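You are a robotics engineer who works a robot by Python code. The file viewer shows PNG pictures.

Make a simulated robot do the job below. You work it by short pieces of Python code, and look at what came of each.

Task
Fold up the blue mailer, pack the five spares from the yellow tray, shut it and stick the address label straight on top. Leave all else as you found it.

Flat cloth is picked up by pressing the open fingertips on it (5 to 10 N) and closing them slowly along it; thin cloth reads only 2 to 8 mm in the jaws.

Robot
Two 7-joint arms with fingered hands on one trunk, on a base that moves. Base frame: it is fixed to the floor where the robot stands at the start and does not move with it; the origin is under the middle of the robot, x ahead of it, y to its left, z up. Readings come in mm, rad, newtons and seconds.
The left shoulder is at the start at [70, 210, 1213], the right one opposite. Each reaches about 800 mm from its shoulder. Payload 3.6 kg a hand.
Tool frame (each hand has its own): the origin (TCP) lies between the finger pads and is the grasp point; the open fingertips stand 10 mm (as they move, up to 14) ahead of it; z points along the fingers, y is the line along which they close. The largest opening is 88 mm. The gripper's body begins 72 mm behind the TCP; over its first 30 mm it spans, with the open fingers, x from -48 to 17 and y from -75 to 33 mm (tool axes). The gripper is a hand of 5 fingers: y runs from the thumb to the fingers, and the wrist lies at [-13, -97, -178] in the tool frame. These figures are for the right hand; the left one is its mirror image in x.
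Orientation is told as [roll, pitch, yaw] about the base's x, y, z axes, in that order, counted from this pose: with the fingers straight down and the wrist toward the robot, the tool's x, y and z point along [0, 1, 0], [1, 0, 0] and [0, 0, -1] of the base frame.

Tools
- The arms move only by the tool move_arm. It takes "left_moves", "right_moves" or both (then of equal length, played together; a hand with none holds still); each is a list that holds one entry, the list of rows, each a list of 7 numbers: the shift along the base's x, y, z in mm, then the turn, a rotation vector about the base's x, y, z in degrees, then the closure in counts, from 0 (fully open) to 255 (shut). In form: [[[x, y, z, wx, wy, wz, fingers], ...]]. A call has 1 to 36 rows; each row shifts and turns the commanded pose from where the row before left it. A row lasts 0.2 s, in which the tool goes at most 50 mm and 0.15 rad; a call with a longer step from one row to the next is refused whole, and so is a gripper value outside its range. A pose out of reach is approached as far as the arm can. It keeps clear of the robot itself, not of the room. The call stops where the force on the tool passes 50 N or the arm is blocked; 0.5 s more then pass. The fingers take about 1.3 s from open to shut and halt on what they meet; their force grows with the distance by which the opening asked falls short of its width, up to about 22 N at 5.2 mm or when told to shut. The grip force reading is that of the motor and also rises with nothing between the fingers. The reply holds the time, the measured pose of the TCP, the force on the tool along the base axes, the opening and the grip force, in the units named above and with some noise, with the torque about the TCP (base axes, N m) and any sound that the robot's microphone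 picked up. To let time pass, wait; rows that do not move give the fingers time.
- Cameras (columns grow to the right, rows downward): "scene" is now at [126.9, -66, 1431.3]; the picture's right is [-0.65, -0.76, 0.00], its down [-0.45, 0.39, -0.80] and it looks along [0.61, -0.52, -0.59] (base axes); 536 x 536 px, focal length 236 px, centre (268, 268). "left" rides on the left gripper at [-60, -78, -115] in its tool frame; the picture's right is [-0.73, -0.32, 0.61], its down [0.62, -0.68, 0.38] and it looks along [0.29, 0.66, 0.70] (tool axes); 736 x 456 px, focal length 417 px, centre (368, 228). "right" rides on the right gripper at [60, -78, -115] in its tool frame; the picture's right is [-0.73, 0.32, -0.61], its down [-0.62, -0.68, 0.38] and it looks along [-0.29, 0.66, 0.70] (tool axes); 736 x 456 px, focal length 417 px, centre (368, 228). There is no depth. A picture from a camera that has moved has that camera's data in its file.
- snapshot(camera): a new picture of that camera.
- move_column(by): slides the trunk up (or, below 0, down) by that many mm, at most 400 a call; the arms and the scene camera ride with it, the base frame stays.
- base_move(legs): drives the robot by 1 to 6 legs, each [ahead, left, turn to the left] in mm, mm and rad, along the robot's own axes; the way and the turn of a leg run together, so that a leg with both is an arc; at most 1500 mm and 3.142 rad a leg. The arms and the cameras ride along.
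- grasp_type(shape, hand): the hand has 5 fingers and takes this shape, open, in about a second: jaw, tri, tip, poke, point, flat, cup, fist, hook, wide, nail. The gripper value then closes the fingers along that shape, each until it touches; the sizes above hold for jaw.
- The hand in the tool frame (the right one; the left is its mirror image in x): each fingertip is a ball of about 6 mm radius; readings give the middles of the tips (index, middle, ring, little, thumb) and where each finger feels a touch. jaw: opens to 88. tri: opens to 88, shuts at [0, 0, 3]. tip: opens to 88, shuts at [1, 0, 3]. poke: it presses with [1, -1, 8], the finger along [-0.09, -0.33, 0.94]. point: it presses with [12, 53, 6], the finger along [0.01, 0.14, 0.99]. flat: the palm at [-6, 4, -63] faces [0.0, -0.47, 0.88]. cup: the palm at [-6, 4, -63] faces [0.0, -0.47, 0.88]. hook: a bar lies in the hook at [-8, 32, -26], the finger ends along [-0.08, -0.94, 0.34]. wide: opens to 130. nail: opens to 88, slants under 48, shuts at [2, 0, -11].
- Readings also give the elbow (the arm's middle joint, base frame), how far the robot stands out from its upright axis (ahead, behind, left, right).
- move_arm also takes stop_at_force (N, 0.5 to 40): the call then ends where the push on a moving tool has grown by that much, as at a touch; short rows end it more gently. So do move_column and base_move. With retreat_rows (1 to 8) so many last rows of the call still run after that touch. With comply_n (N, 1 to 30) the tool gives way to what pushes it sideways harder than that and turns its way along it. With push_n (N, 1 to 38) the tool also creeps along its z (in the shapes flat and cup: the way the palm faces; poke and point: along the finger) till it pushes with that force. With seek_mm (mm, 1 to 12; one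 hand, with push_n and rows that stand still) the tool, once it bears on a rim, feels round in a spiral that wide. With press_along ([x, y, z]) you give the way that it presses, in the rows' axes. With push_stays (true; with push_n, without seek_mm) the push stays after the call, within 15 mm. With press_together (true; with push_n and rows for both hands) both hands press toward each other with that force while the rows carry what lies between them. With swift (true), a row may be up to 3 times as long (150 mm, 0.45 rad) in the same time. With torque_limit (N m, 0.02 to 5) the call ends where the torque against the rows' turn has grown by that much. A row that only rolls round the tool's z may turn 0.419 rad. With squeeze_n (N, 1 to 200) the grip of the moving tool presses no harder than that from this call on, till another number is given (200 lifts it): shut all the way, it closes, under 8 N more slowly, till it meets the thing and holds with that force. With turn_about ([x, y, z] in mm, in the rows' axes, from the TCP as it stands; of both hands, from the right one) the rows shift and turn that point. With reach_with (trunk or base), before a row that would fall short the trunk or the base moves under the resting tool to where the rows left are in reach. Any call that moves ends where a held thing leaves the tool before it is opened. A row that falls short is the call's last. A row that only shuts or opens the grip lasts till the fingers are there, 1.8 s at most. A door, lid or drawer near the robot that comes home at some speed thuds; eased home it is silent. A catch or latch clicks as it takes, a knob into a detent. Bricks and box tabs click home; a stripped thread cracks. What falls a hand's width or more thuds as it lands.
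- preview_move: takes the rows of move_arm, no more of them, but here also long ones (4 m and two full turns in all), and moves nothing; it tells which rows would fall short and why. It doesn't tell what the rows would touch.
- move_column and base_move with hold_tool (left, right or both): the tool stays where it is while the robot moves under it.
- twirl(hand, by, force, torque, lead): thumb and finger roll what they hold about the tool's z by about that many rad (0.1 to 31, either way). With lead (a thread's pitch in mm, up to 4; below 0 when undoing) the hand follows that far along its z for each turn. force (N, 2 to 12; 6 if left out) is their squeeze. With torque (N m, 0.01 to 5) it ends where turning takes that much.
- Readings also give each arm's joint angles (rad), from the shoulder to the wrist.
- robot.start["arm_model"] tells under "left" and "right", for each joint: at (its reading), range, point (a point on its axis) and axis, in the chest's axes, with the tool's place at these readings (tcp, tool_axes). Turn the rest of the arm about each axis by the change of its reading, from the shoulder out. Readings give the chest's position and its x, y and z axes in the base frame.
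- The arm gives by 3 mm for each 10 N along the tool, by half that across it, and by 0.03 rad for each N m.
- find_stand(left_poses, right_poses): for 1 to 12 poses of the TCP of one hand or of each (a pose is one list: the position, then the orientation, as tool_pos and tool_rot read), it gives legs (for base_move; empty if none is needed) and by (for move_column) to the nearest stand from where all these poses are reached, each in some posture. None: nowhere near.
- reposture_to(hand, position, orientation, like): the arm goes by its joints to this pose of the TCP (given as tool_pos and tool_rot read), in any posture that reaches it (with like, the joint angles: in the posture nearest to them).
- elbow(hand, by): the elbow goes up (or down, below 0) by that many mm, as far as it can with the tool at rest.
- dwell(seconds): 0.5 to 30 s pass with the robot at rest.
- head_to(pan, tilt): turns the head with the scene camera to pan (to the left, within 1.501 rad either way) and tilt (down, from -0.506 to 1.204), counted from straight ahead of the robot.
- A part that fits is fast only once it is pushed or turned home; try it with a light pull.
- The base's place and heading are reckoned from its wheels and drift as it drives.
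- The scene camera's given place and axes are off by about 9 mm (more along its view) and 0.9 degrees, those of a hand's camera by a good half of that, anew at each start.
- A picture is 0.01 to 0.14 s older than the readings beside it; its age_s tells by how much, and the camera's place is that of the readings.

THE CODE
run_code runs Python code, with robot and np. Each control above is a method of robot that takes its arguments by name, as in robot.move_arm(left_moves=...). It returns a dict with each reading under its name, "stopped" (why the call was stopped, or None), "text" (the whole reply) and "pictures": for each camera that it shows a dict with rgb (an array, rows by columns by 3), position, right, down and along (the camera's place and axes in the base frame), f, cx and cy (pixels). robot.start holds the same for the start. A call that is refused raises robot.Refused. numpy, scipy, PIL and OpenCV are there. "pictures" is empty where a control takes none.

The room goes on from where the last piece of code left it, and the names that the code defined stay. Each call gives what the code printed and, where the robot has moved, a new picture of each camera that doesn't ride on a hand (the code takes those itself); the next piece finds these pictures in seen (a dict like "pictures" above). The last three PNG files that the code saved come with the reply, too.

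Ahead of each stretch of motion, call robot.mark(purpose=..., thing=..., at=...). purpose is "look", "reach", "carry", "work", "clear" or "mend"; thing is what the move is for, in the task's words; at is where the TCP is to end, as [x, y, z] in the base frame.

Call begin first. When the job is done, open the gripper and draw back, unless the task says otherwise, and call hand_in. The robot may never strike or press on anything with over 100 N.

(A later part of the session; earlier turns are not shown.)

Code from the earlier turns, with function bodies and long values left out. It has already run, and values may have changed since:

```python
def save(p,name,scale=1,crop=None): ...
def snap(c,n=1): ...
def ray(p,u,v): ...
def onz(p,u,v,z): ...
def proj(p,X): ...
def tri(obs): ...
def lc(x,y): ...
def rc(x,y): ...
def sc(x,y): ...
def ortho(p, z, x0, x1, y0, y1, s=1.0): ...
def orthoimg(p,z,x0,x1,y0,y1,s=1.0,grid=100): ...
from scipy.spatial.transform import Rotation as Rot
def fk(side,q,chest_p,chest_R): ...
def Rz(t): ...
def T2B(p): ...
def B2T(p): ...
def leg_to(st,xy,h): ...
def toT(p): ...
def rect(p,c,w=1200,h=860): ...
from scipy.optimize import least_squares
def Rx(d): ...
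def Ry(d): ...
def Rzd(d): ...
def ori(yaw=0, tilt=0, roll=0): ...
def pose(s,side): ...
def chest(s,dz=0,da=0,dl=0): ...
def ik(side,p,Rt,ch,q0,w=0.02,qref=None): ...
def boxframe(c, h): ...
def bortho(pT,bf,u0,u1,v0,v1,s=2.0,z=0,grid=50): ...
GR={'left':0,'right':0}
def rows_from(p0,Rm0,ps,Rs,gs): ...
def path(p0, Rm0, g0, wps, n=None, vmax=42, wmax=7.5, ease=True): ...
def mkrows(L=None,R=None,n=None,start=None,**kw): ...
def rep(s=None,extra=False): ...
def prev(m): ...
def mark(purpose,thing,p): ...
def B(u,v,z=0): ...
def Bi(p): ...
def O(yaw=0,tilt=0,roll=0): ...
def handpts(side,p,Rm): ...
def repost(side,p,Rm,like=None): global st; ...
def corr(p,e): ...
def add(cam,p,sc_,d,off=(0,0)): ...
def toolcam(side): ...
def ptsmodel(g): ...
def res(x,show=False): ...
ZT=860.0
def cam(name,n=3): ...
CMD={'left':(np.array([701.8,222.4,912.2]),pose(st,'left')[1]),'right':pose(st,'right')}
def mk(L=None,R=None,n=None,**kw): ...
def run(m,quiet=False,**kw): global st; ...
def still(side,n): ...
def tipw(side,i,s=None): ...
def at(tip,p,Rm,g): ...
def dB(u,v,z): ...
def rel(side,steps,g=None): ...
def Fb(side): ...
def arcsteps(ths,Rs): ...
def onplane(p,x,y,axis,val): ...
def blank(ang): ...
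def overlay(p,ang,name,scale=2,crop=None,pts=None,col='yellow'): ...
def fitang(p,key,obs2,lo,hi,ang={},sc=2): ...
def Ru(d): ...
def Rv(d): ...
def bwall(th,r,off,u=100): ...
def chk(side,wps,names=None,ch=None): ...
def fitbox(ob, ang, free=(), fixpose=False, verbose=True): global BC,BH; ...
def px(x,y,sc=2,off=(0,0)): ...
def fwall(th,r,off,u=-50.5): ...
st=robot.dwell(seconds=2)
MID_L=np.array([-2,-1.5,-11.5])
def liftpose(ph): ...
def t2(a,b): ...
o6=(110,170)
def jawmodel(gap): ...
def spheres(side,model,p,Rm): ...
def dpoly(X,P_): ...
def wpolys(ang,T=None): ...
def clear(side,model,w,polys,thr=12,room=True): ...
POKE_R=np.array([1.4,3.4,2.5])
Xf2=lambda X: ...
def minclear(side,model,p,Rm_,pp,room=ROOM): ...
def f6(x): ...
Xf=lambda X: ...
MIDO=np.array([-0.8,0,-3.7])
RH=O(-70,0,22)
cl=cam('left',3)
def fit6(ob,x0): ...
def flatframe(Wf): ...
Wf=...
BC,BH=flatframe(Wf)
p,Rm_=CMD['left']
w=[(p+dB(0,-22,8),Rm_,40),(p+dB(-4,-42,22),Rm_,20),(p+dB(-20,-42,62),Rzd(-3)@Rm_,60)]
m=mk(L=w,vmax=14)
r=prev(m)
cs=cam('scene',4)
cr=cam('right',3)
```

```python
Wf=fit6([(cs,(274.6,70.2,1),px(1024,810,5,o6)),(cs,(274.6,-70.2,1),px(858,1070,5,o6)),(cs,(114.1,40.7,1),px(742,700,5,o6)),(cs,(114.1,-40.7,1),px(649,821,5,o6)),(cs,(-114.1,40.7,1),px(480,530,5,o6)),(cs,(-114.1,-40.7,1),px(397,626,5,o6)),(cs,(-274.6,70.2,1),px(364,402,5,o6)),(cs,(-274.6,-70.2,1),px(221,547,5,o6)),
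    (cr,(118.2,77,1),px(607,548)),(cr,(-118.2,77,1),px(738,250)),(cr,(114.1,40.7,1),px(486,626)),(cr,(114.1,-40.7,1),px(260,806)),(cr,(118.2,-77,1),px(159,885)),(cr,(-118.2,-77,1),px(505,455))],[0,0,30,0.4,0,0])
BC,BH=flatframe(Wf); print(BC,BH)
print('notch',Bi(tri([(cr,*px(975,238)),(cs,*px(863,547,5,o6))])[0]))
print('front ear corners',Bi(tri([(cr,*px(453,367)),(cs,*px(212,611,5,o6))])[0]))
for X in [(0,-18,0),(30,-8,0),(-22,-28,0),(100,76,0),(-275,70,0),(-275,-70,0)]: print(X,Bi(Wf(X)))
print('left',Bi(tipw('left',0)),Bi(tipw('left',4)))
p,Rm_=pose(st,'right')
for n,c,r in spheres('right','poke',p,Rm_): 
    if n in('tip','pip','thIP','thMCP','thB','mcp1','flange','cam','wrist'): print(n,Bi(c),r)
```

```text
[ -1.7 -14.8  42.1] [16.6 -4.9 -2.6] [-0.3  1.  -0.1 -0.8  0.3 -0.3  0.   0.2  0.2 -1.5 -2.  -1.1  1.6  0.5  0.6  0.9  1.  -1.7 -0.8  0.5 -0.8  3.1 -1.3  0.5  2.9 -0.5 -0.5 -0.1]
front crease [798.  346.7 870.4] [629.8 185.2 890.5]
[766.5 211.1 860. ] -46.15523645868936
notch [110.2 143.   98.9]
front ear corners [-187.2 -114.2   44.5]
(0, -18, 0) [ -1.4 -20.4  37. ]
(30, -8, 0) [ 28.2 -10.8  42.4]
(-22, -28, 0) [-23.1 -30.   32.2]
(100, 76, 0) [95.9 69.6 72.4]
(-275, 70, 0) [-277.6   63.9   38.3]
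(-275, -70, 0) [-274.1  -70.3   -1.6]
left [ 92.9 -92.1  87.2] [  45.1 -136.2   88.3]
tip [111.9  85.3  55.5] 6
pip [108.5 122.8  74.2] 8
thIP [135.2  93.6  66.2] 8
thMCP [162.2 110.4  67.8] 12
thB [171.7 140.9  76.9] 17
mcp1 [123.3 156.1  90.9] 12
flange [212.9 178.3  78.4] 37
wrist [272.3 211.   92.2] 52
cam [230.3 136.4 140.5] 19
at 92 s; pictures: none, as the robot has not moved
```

```python
RH=O(-60,0,20)
wl=[at(MIDO,B(35,-70,88),O(-54,0,21),110),at(MIDO,B(8,-24,62),RH,125),at(MIDO,B(6,-21,47),RH,125)]
m=mk(L=wl+[at(MIDO,B(6,-19,2),RH,125)],vmax=22); r=prev(m)
pol0={k:np.array([Wf(x) for x in P_]) for k,P_ in blank(dict(front=65)).items()}
for p,Rm_ in zip(*path(*CMD['left'],GR['left'],wl,vmax=22)[:2]): print(Bi(p),clear('left','nail44',(p,Rm_),pol0,12))
pol=wpolys(dict(front=66,back=135)); print(clear('left','nail44',at(MIDO,B(6,-19,2),RH,125),{k:pol[k] for k in ['back','front','earFL','earBL']},12,room=False))
# present right orientation in my parameters
Rr=CMD['right'][1]
def par(x): return Ru(x[0])@O(x[1],x[2])
s=least_squares(lambda x:Rot.from_matrix(par(x)@Rr.T).as_rotvec(),[-70,90,30]); print(s.x)
wr=[at(POKE_R,B(98,104,62),par([-66,88,32]),0),at(POKE_R,bwall(80,64,7,u=92),par([-58,90,35]),0),at(POKE_R,bwall(108,64,7,u=92),par([-38,95,38]),0),at(POKE_R,bwall(135,64,7,u=92),par([-15,98,38]),0)]
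for w,th in zip(wr,(66,80,108,135)):
    pol=wpolys(dict(front=66,back=th)); print(th,clear('right','poke',w,pol,14))
chk('right',wr); r=prev(mk(R=wr))
```

```text
every row is in reach
left fingertips at the last pose, as now bent (base frame): [[758.0, -120.0, 857.0], [774.0, -87.0, 900.0], [784.0, -92.0, 912.0], [790.0, -96.0, 920.0], [799.0, -70.0, 857.0]]
[  62.1 -105.4   89.6] []
[ 48.  -87.7  87.9] []
[ 35.2 -70.3  85.2] []
[ 22.8 -50.8  79.7] []
[ 12.  -31.2  69.2] []
[  6.1 -20.9  54.5] []
[  5.  -19.3  43.8] [(3, 'tip', 'base'), (10, 'dip', 'base')]
[(5, 'pip4', 'back')]
[-68.1  89.6  21.7]
66 [(-6, 'thIP', 'dustR'), (-5, 'tip', 'back'), (-3, 'thIP', 'earBR'), (-2, 'thIP', 'back'), (2, 'tip', 'lid'), (4, 'dip', 'lid'), (4, 'thMCP', 'earBR'), (5, 'dip', 'back'), (5, 'thIP', 'lid')]
80 [(-1, 'thIP', 'back'), (-1, 'thIP', 'earBR'), (1, 'thIP', 'dustR'), (1, 'tip', 'back'), (3, 'thIP', 'lid'), (6, 'thMCP', 'earBR'), (7, 'tip', 'lid'), (11, 'dip', 'back'), (11, 'dip', 'lid')]
108 [(0, 'thIP', 'earBR'), (1, 'thIP', 'back'), (1, 'tip', 'back'), (3, 'thIP', 'dustR'), (5, 'thIP', 'lid'), (7, 'thMCP', 'earBR'), (7, 'tip', 'lid'), (13, 'dip', 'back'), (13, 'dip', 'lid')]
135 [(1, 'tip', 'back'), (2, 'thIP', 'back'), (2, 'thIP', 'earBR'), (5, 'thIP', 'dustR'), (6, 'thIP', 'lid'), (7, 'tip', 'lid'), (9, 'thMCP', 'earBR'), (14, 'dip', 'back'), (14, 'dip', 'lid')]
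r 0 tcp [765.4  64.7 921. ] [0.43, 0.39, -0.46, 1.15, 1.98, -0.85, -0.41] err 0.0 m 0.56 j6 elb [ 422.  -175.7 1020.7] wr [ 702.7 -125.1  955.5]
r 1 tcp [762.8  76.1 921.7] [0.35, 0.31, -0.34, 1.25, 1.81, -0.83, -0.48] err 0.0 m 0.59 j6 elb [ 404.8 -157.6 1005.1] wr [ 689.6 -109.4  958.6]
r 2 tcp [741.7  98.3 922.8] [0.25, 0.3, -0.34, 1.44, 1.68, -0.73, -0.71] err 0.0 m 0.68 j6 elb [ 376.2 -152.5  991.8] wr [659.  -81.2 968.5]
r 3 tcp [723.3 117.6 910.6] [0.2, 0.34, -0.45, 1.59, 1.48, -0.6, -0.87] err 0.0 m 0.74 j2 elb [ 361.6 -161.7  989.8] wr [632.  -50.4 978.3]
every row is in reach
right fingertips at the last pose, as now bent (base frame): [[711.0, -175.0, 911.0], [693.0, -205.0, 937.0], [693.0, -220.0, 937.0], [695.0, -232.0, 938.0], [689.0, -192.0, 937.0]]
at 92 s; pictures: scene
```

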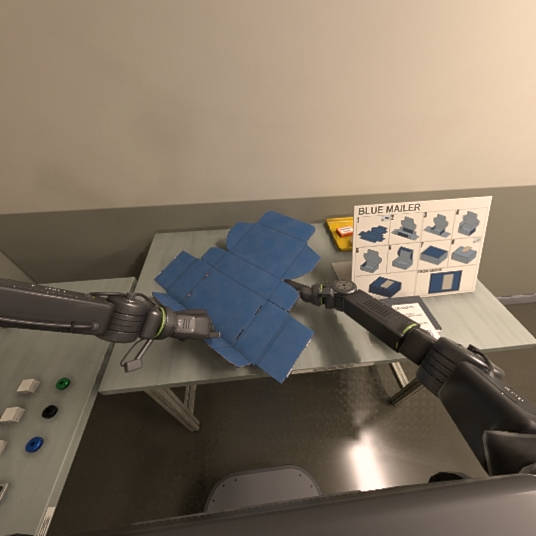

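```python
mark("work","press down the floor of the blue mailer",at(MIDO,B(6,-19,2),RH,125)[0])
m=mk(L=wl,vmax=26)
m['left_moves'][0]+=rows_from(wl[-1][0],RH,[at(MIDO,B(6,-21,z),RH,125)[0] for z in (40,34,29,25)],[RH]*4,[125]*4)
run(m)
print(Fb('left'),Fb('right'),Bi(tipw('left',0)),Bi(tipw('left',4)))
cs=cam('scene',4); save(cs,'s.png',5,(110,170,400,410))
cr=cam('right',3); save(cr,'r.png',2)
cl=cam('left',3); save(cl,'l.png',2)
```

```text
cmd-meas left [-1.4 -0.3 -1.2]
t 96.2 stopped: None
  left [751.  221.8 883. ] yaw -105.9 tilt 0.2 roll 20.1 F [1.  0.1 5.2] gap 43.9 gf 0.0 q [1.19, 0.63, -1.68, 1.37, 1.98, -0.67, -1.58]
  right [742.7  67.9 914.3] yaw 23.2 tilt 7.3 roll 69.6 F [-0.1 -0.6 -2.2] gap 0.1 gf 0.1 q [0.65, 0.54, -0.95, 1.07, 2.45, -0.86, -0.57]
  > left_touch: [[-3.1, 25.6, -4.9], -, -, -, -]
  > right_touch: [[13.9, 20.7, -53.6], -, -, -, [17.8, -25.0, -65.5]]
  > left joints allow a turn about the tool's z of: [2.443, -0.524]
[-0.8  0.6  5.2] [ 0.5  0.4 -2.2] [29.6 -9.6 34.8] [-19.4 -36.9  32.9]
at 96 s; pictures: scene, s.png, r.png, l.png
```

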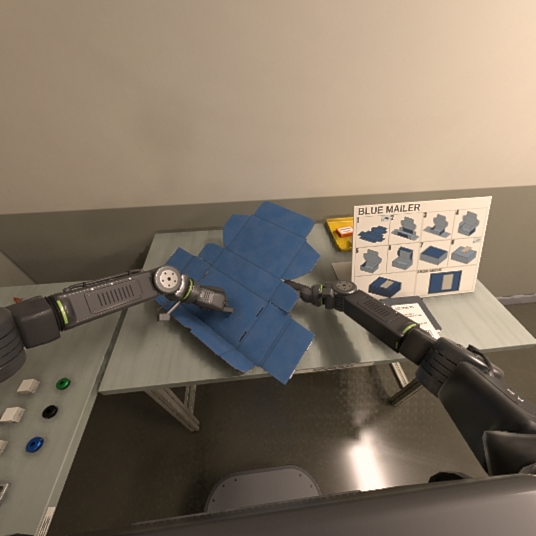

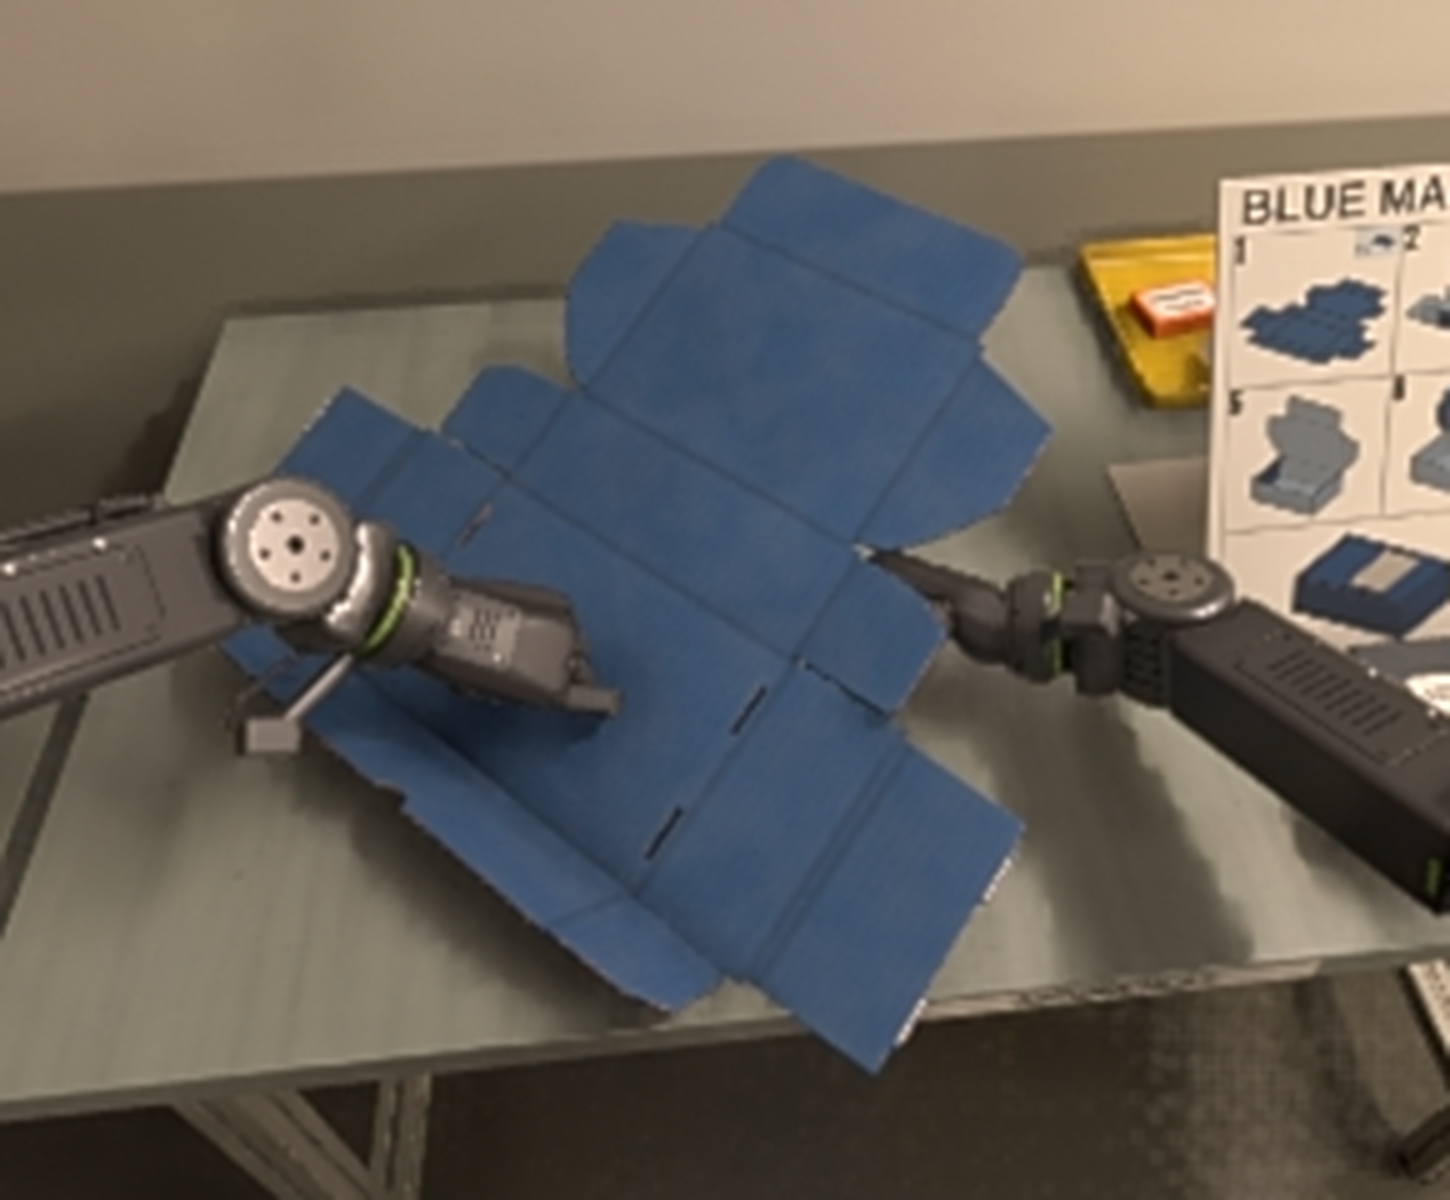

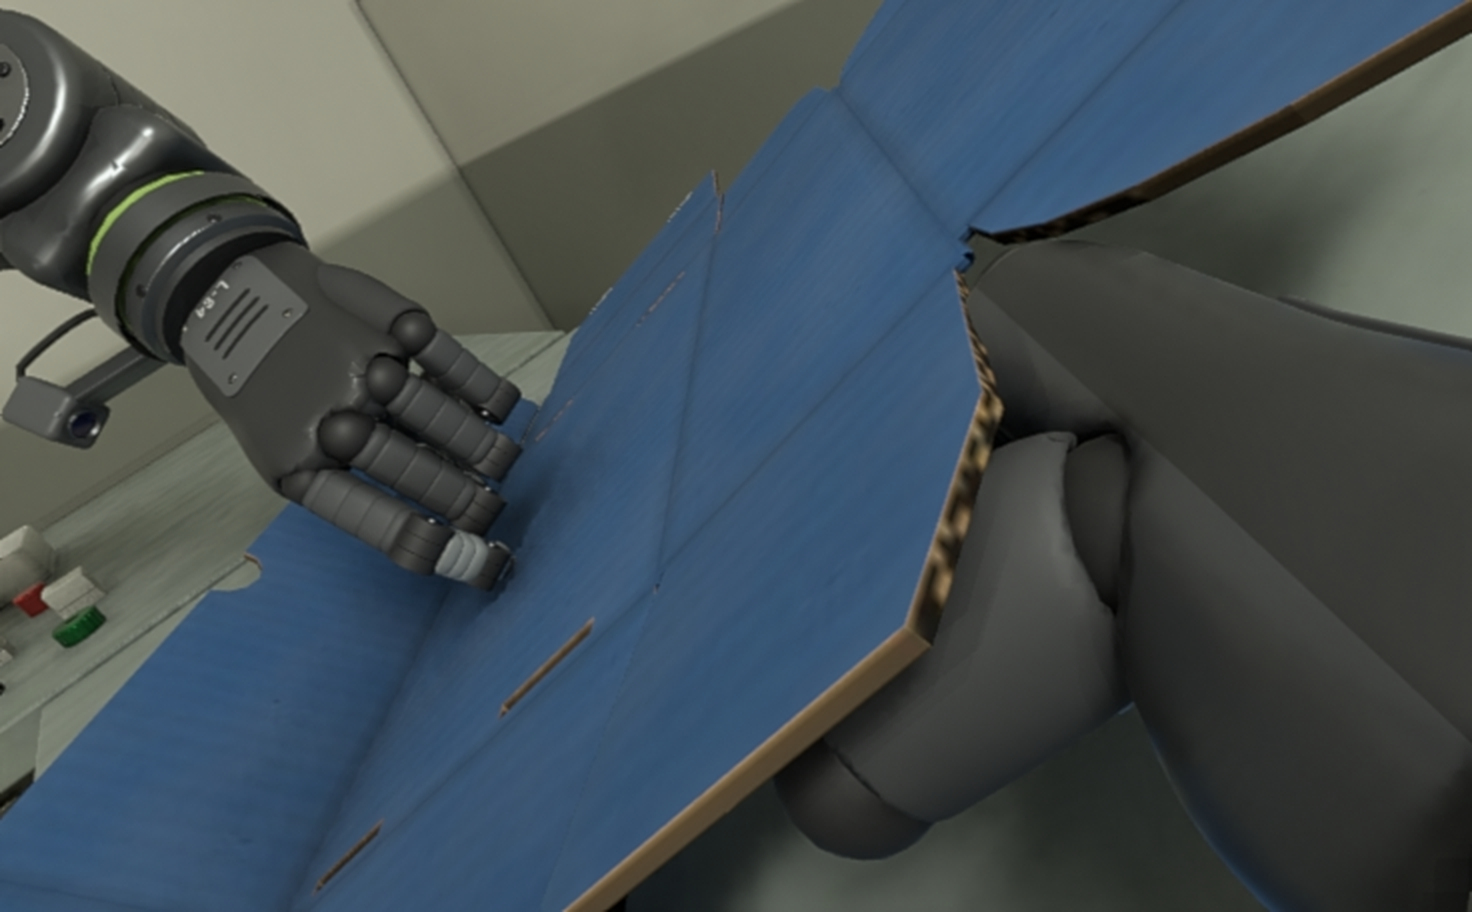

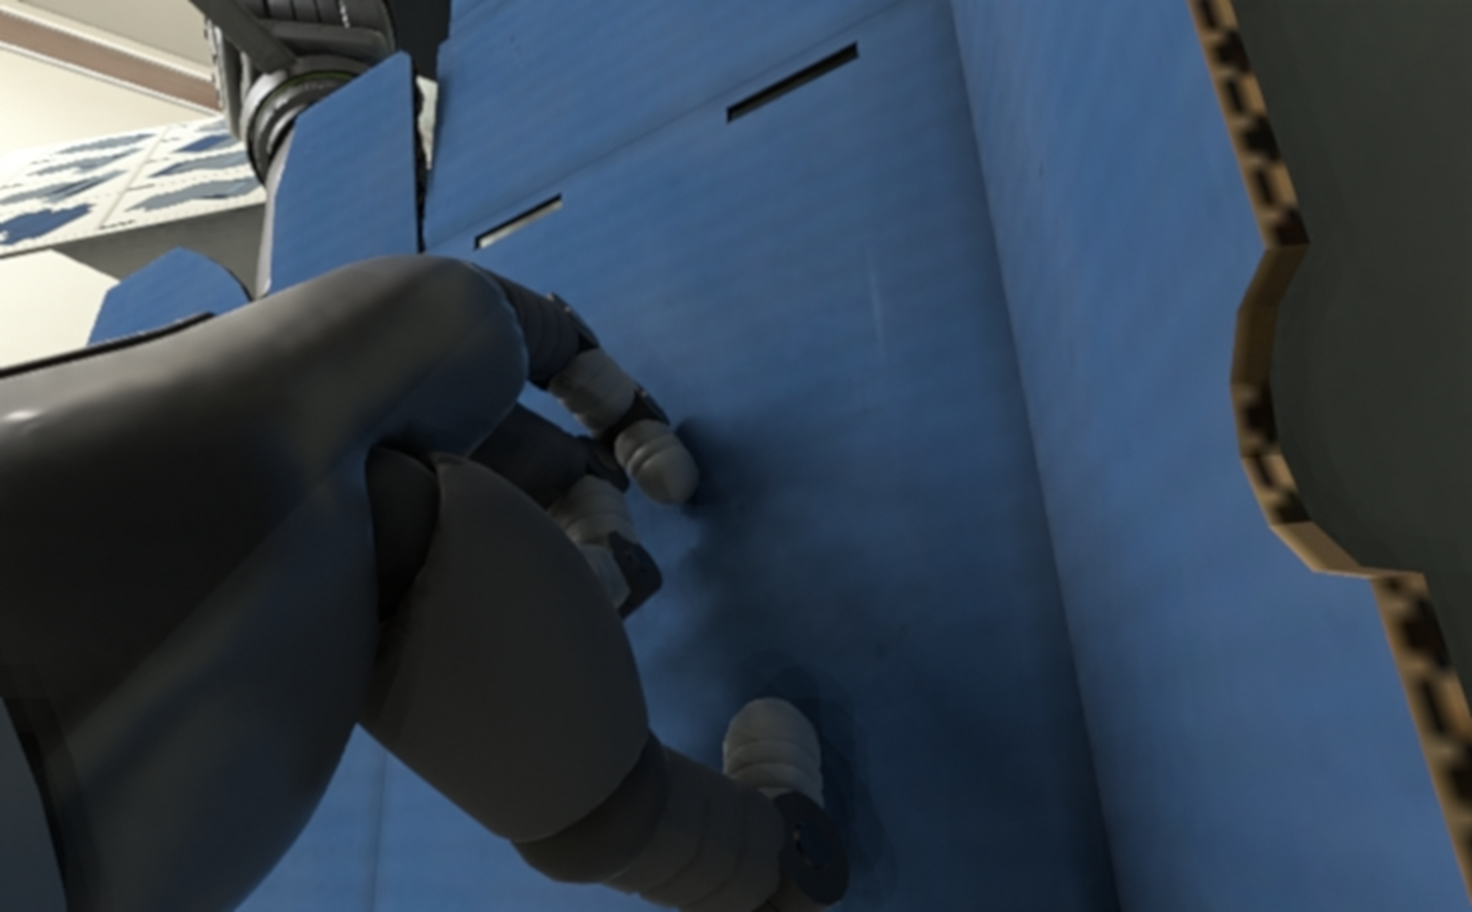

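```python
Wf=fit6([(cs,(274.6,70.2,1),px(1025,826,5,o6)),(cs,(274.6,-70.2,1),px(877,1077,5,o6)),(cs,(114.1,40.7,1),px(749,710,5,o6)),(cs,(114.1,-40.7,1),px(664,834,5,o6)),(cs,(-114.1,40.7,1),px(476,526,5,o6)),(cs,(-274.6,70.2,1),px(344,385,5,o6)),
    (cr,(118.2,77,1),px(657,587)),(cr,(-118.2,77,1),px(720,232)),(cr,(114.1,40.7,1),px(547,668)),(cr,(114.1,-40.7,1),px(350,856)),(cl,(114.1,40.7,1),px(519,221)),(cl,(114.1,-40.7,1),px(792,83))],[0,0,30,0.4,0,0])
BC,BH=flatframe(Wf); print(BC,BH,Bi(tipw('left',0)),Bi(tipw('right',0)))
pL=CMD['left'][0]; RL=CMD['left'][1]
print(Bi(pL+RL@MIDO))
z0=Bi(pL+RL@MIDO)[2]
wL=[(pL+dB(0,2,-8),RL,125),(pL+dB(0,4,-(z0-1)),RL,125)]
wR=[at(POKE_R,B(98,100,64),par([-65,89,28]),0),at(POKE_R,bwall(72,65,7,u=87),par([-60,90,33]),0)]
mark("work","back wall of the blue mailer",wR[-1][0])
m=mk(L=wL,R=wR,n=8)
run(m)
print(Fb('left'),Fb('right'),Bi(tipw('left',0)),Bi(tipw('left',4)),Bi(tipw('right',0)))
cs=cam('scene',4); overlay(cs,dict(front=66,back=72),'s.png',5,(110,130,400,410))
cr=cam('right',3); overlay(cr,dict(front=66,back=72),'r.png',2)
cl=cam('left',3); overlay(cl,dict(front=66,back=72),'l.png',2)
```

```text
[-2.9 -0.2 33. ] [22.9  0.2  1.8] [-0.4 -0.  -2.2 -1.4 -0.4 -0.5 -0.8 -0.7 -0.6 -1.5  1.5 -0.1  1.1 -2.8 -0.6  0.4  0.4  2.6  0.5  0.  -0.9 -2.4  2.1 -4. ]
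front crease [800.3 346.  863.9] [636.8 178.6 863. ]
[772.9 209.2 860. ] -44.325592193915746 [ 32.3 -16.5  34.8] [119.7  74.6  56.1]
[  8.4 -27.1  25. ]
  cmd-meas left [ -0.8   1.8 -18.2]
  cmd-meas right [ 1.7  6.7 -0.4]
t 98.4 stopped: None
  left [753.3 217.  876. ] yaw -105.7 tilt 1.9 roll 20.3 F [ 1.7  5.5 38.2] gap 42.8 gf 0.1 q [1.14, 0.6, -1.63, 1.29, 2.02, -0.7, -1.66]
  right [781.6  64.8 920. ] yaw 16.3 tilt 15.8 roll 64.2 F [ 0.2 -9.5 -9.5] gap 0.1 gf 0.0 q [0.63, 0.49, -0.85, 1.04, 2.42, -0.74, -0.71]
  > left_touch: [[-3.9, 25.9, -8.1], -, -, -, -]
  > right_touch: [[7.6, 2.8, -14.1], -, -, -, [18.3, -25.6, -62.2]]
  > left joints allow a turn about the tool's z of: [2.269, -1.396]
  > right joints allow a turn about the tool's z of: [2.269, -0.524]
[-5.1 -2.7 38.2] [ 6.7  6.8 -9.5] [ 33.4 -12.4  28.7] [-15.9 -37.3  25. ] [ 97.6 104.3  59.9]
at 98 s; pictures: scene, s.png, r.png, l.png
```

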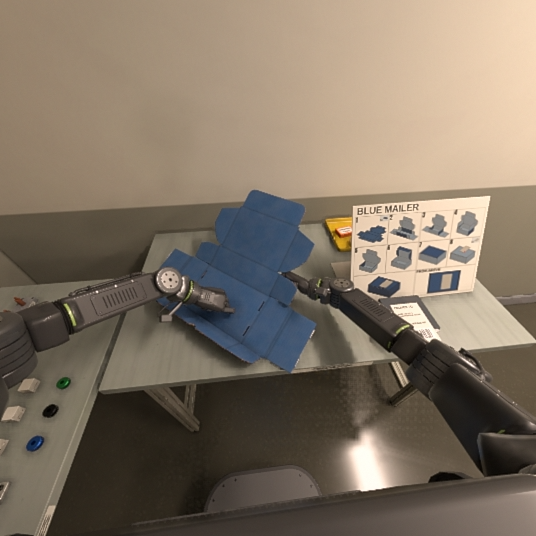

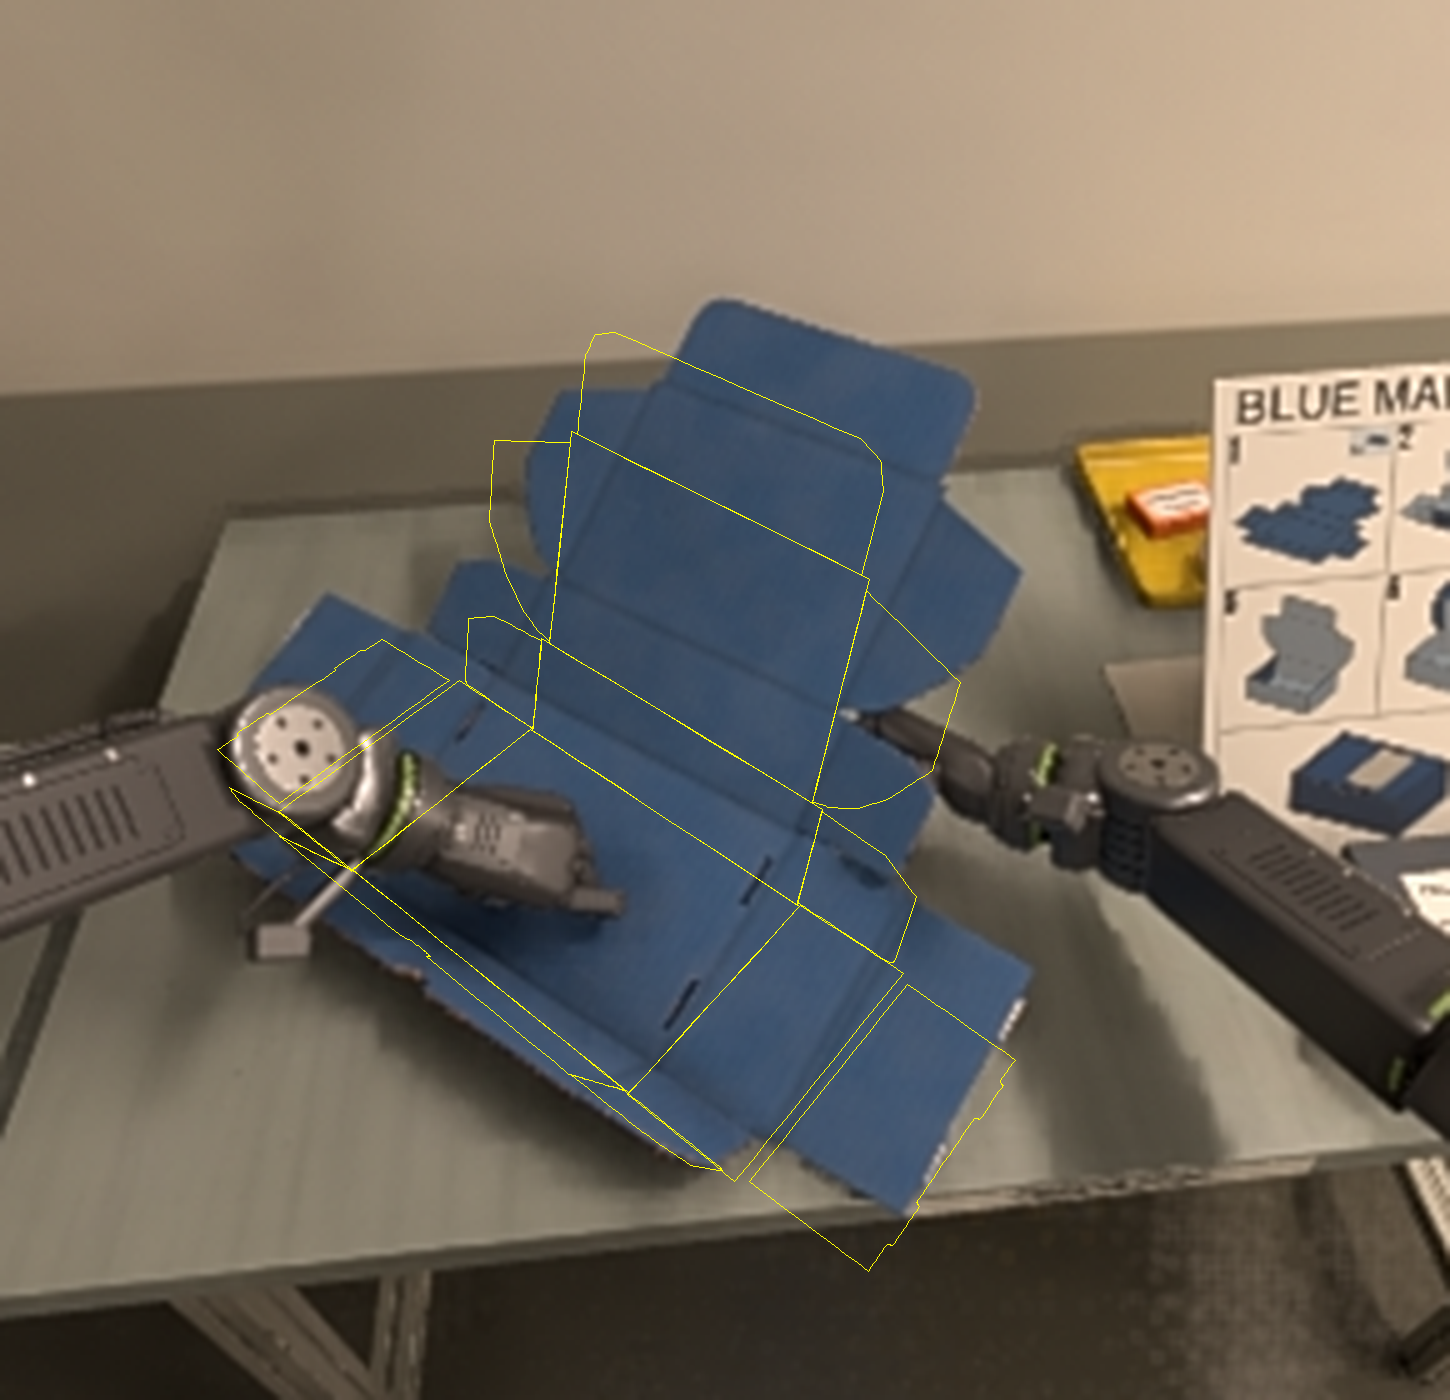

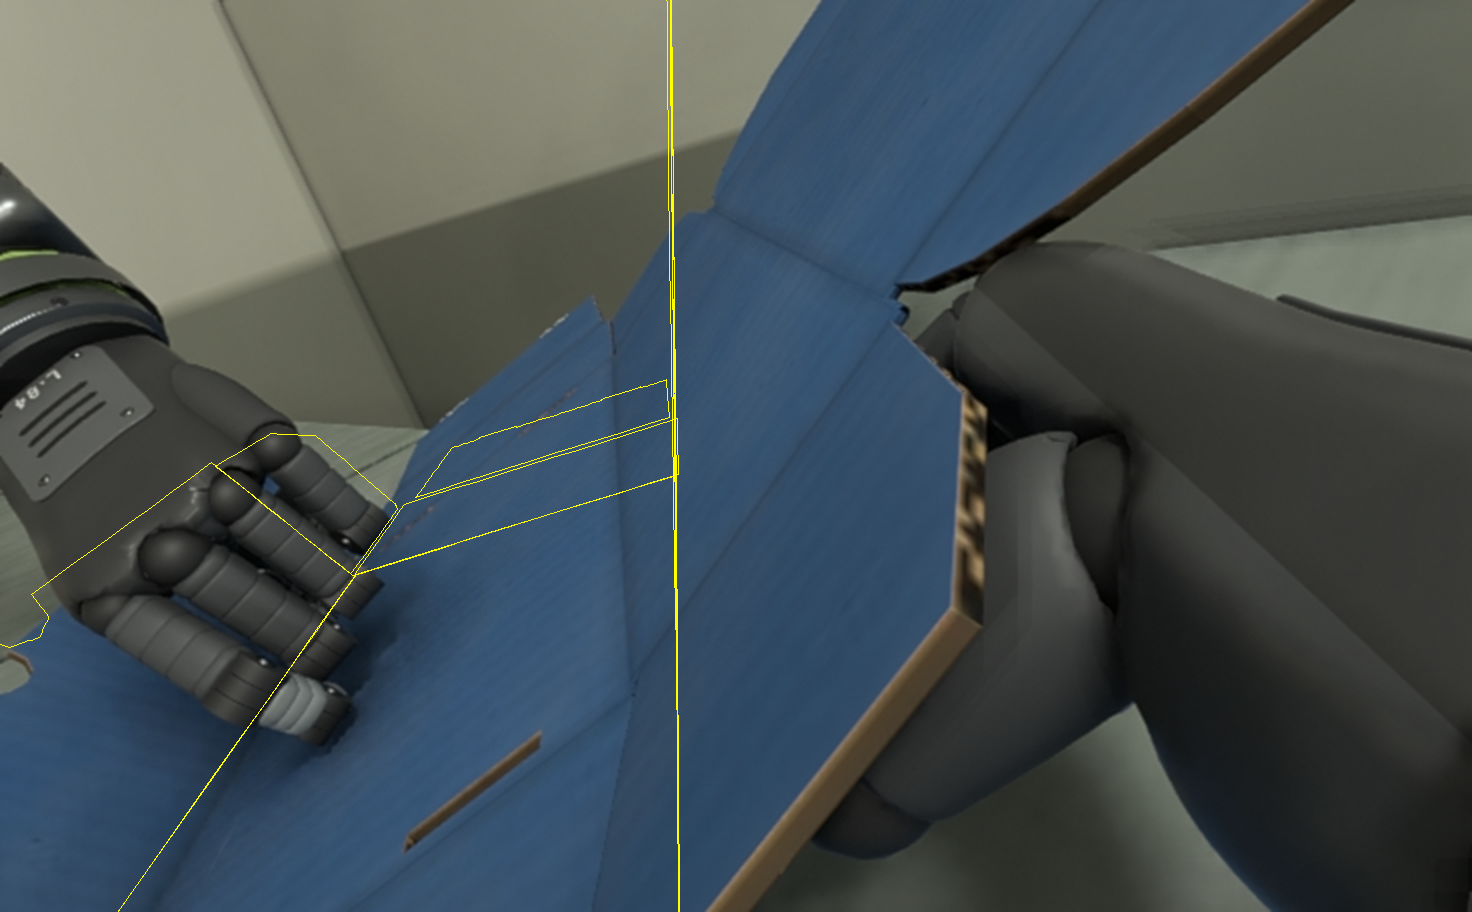

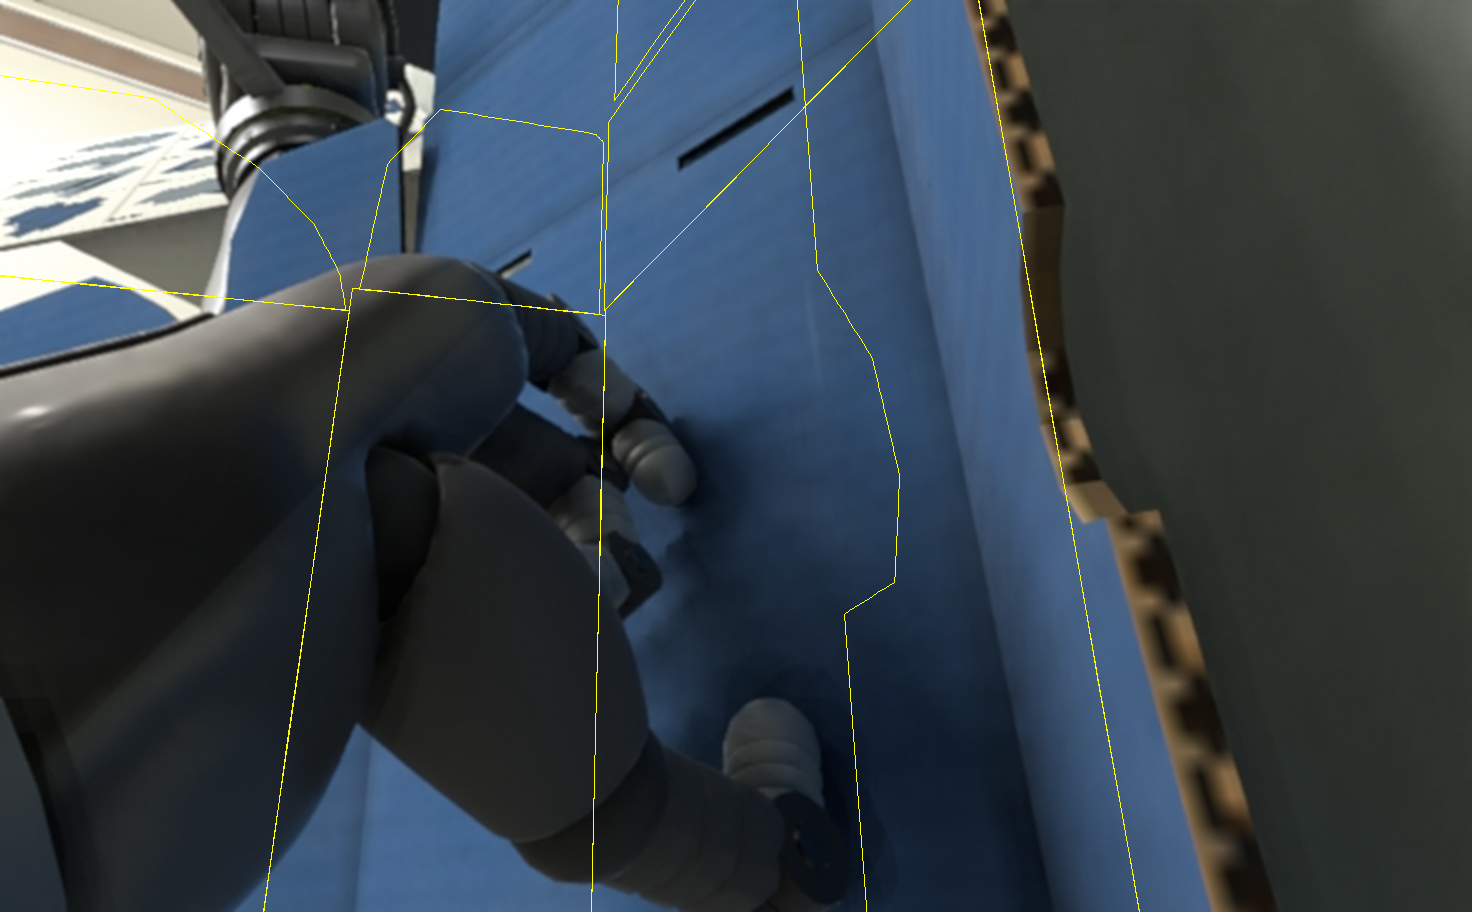

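```python
o7=(110,130)
Wf=fit6([(cs,(274.6,70.2,1),px(1034,969,5,o7)),(cs,(274.6,-70.2,1),px(905,1217,5,o7)),(cs,(114.1,40.7,1),px(757,881,5,o7)),(cs,(114.1,-40.7,1),px(681,1004,5,o7)),(cs,(-114.1,40.7,1),px(468,722,5,o7)),(cs,(-274.6,70.2,1),px(327,593,5,o7)),
    (cr,(118.2,77,1),px(634,692)),(cr,(-118.2,77,1),px(614,354)),(cr,(114.1,40.7,1),px(474,791)),(cl,(114.1,-40.7,1),px(736,128))],[0,0,30,0.3,0,0])
BC,BH=flatframe(Wf); print(BC,BH)
print('back crease',Bi(Wf((100,76,0))),Bi(Wf((-100,76,0))),'notch',Bi(tri([(cr,*px(898,290)),(cs,*px(843,708,5,o7))])[0]))
print(Bi(tipw('left',0)),Bi(tipw('left',4)),Bi(tipw('right',0)))
p,Rm_=pose(st,'right'); print('touch',Bi(p+Rm_@np.array([7.6,2.8,-14.1])),Bi(p+Rm_@np.array([18.3,-25.6,-62.2])))
print(st['left_fingertips'],st['right_fingertips'],Bi(CMD['right'][0]+CMD['right'][1]@POKE_R))
```

```text
[-5.7  5.4 30.2] [20.3  0.4  4.8] [-0.9  0.2 -0.3 -1.5 -0.1 -0.9 -0.2 -0.7  0.3 -1.5  0.4 -0.2  0.4 -2.2 -0.2  0.2  0.2  1.4  1.3 -2.9]
front crease [800.4 345.2 864.6] [651.4 164.8 863. ]
[784.5 206.6 860. ] -39.56249583062491
back crease [100.4  66.5  55.9] [-99.6  66.5  57.4] notch [113.3 127.  105.5]
[ 37.7 -25.7  28.7] [-13.5 -46.4  25. ] [111.4  85.3  59.9]
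touch [117.1  95.4  73.3] [168.3 107.3  94.9]
[[-1.4, 26.0, -13.2], [6.6, -3.9, -40.0], [20.8, -6.0, -46.3], [29.1, -6.4, -52.5], [-0.5, -29.3, -10.8]] [[1.3, -1.7, 1.8], [-8.1, -3.7, -39.0], [-20.9, -5.4, -45.9], [-31.4, -6.9, -52.0], [5.1, -2.9, -34.9]] [100.6  84.6  60.7]
at 98 s; pictures: none, as the robot has not moved
```

```python
def tippath(phi,th,r,u,off=7):
    ph,t=np.radians(phi),np.radians(th); c=np.array([-76+152*np.cos(ph),1+152*np.sin(ph)+2.5*np.sin(ph)/0.34])
    return B(u,c[0]+r*np.cos(t)+off*np.sin(t),c[1]+r*np.sin(t)-off*np.cos(t))
Rr=CMD['right'][1]; s=least_squares(lambda x:Rot.from_matrix(par(x)@Rr.T).as_rotvec(),[-60,90,30]); print(s.x)
wR=[at(POKE_R,B(102,97,60),par([-62,89,33]),0),at(POKE_R,tippath(20,32,66,90),par([-68,92,32]),0)]
mR=mk(R=wR,n=6)
mL=rel('left',[(0,0,6),(0,0,6),(0,0,3),(0,0,0),(0,0,0),(0,0,0)])
mark("mend","back wall of the blue mailer",wR[-1][0])
pol={k:np.array([Wf(x) for x in P_]) for k,P_ in blank(dict(front=65,back=14)).items()}
print(clear('right','poke',wR[-1],pol,12))
run({**mL,**mR})
print(Fb('left'),Fb('right'),Bi(tipw('left',0)),Bi(tipw('left',4)),Bi(tipw('right',0)))
cs=cam('scene',4); save(cs,'s.png',5,(110,130,400,410))
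cr=cam('right',3); save(cr,'r.png',2)
cl=cam('left',3); save(cl,'l.png',2)
```

```text
[-60.1  87.6  37.1]
[(-18, 'wrist', 'card'), (-18, 'wrist', 'cardfoot'), (-1, 'thIP', 'back'), (0, 'thIP', 'dustR'), (0, 'thIP', 'earBR'), (1, 'thIP', 'lid'), (5, 'thMCP', 'dustR'), (5, 'tip', 'back'), (6, 'dip', 'lid')]
  cmd-meas left [ 0.5 -3.4 13.6]
  cmd-meas right [ 1.7  0.7 -0.8]
t 100.3 stopped: None
  left [752.8 220.4 877.4] yaw -105.9 tilt 0.7 roll 20.2 F [ 0.2  4.2 14.3] gap 46.0 gf 0.0 q [1.16, 0.61, -1.65, 1.33, 1.98, -0.68, -1.61]
  right [821.   52.2 944. ] yaw 20.8 tilt 13.1 roll 71.8 F [ 0.  -1.1 -4.1] gap 0.1 gf 0.1 q [0.91, 0.24, -0.77, 0.34, 2.41, -1.22, -0.79]
  > left_touch: [[-3.1, 26.7, -3.0], -, -, -, -]
  > right_touch: [[6.2, 1.4, 4.1], -, -, -, [17.6, -26.9, -61.6]]
  > left joints allow a turn about the tool's z of: [2.443, -0.524]
  > right joints allow a turn about the tool's z of: [1.745, 0.0]
[-3.3 -2.6 14.3] [ 0.8  0.7 -4.1] [ 37.2 -25.1  27.2] [-15.7 -48.8  27. ] [ 93.7 124.   85.6]
at 100 s; pictures: scene, s.png, r.png, l.png
```

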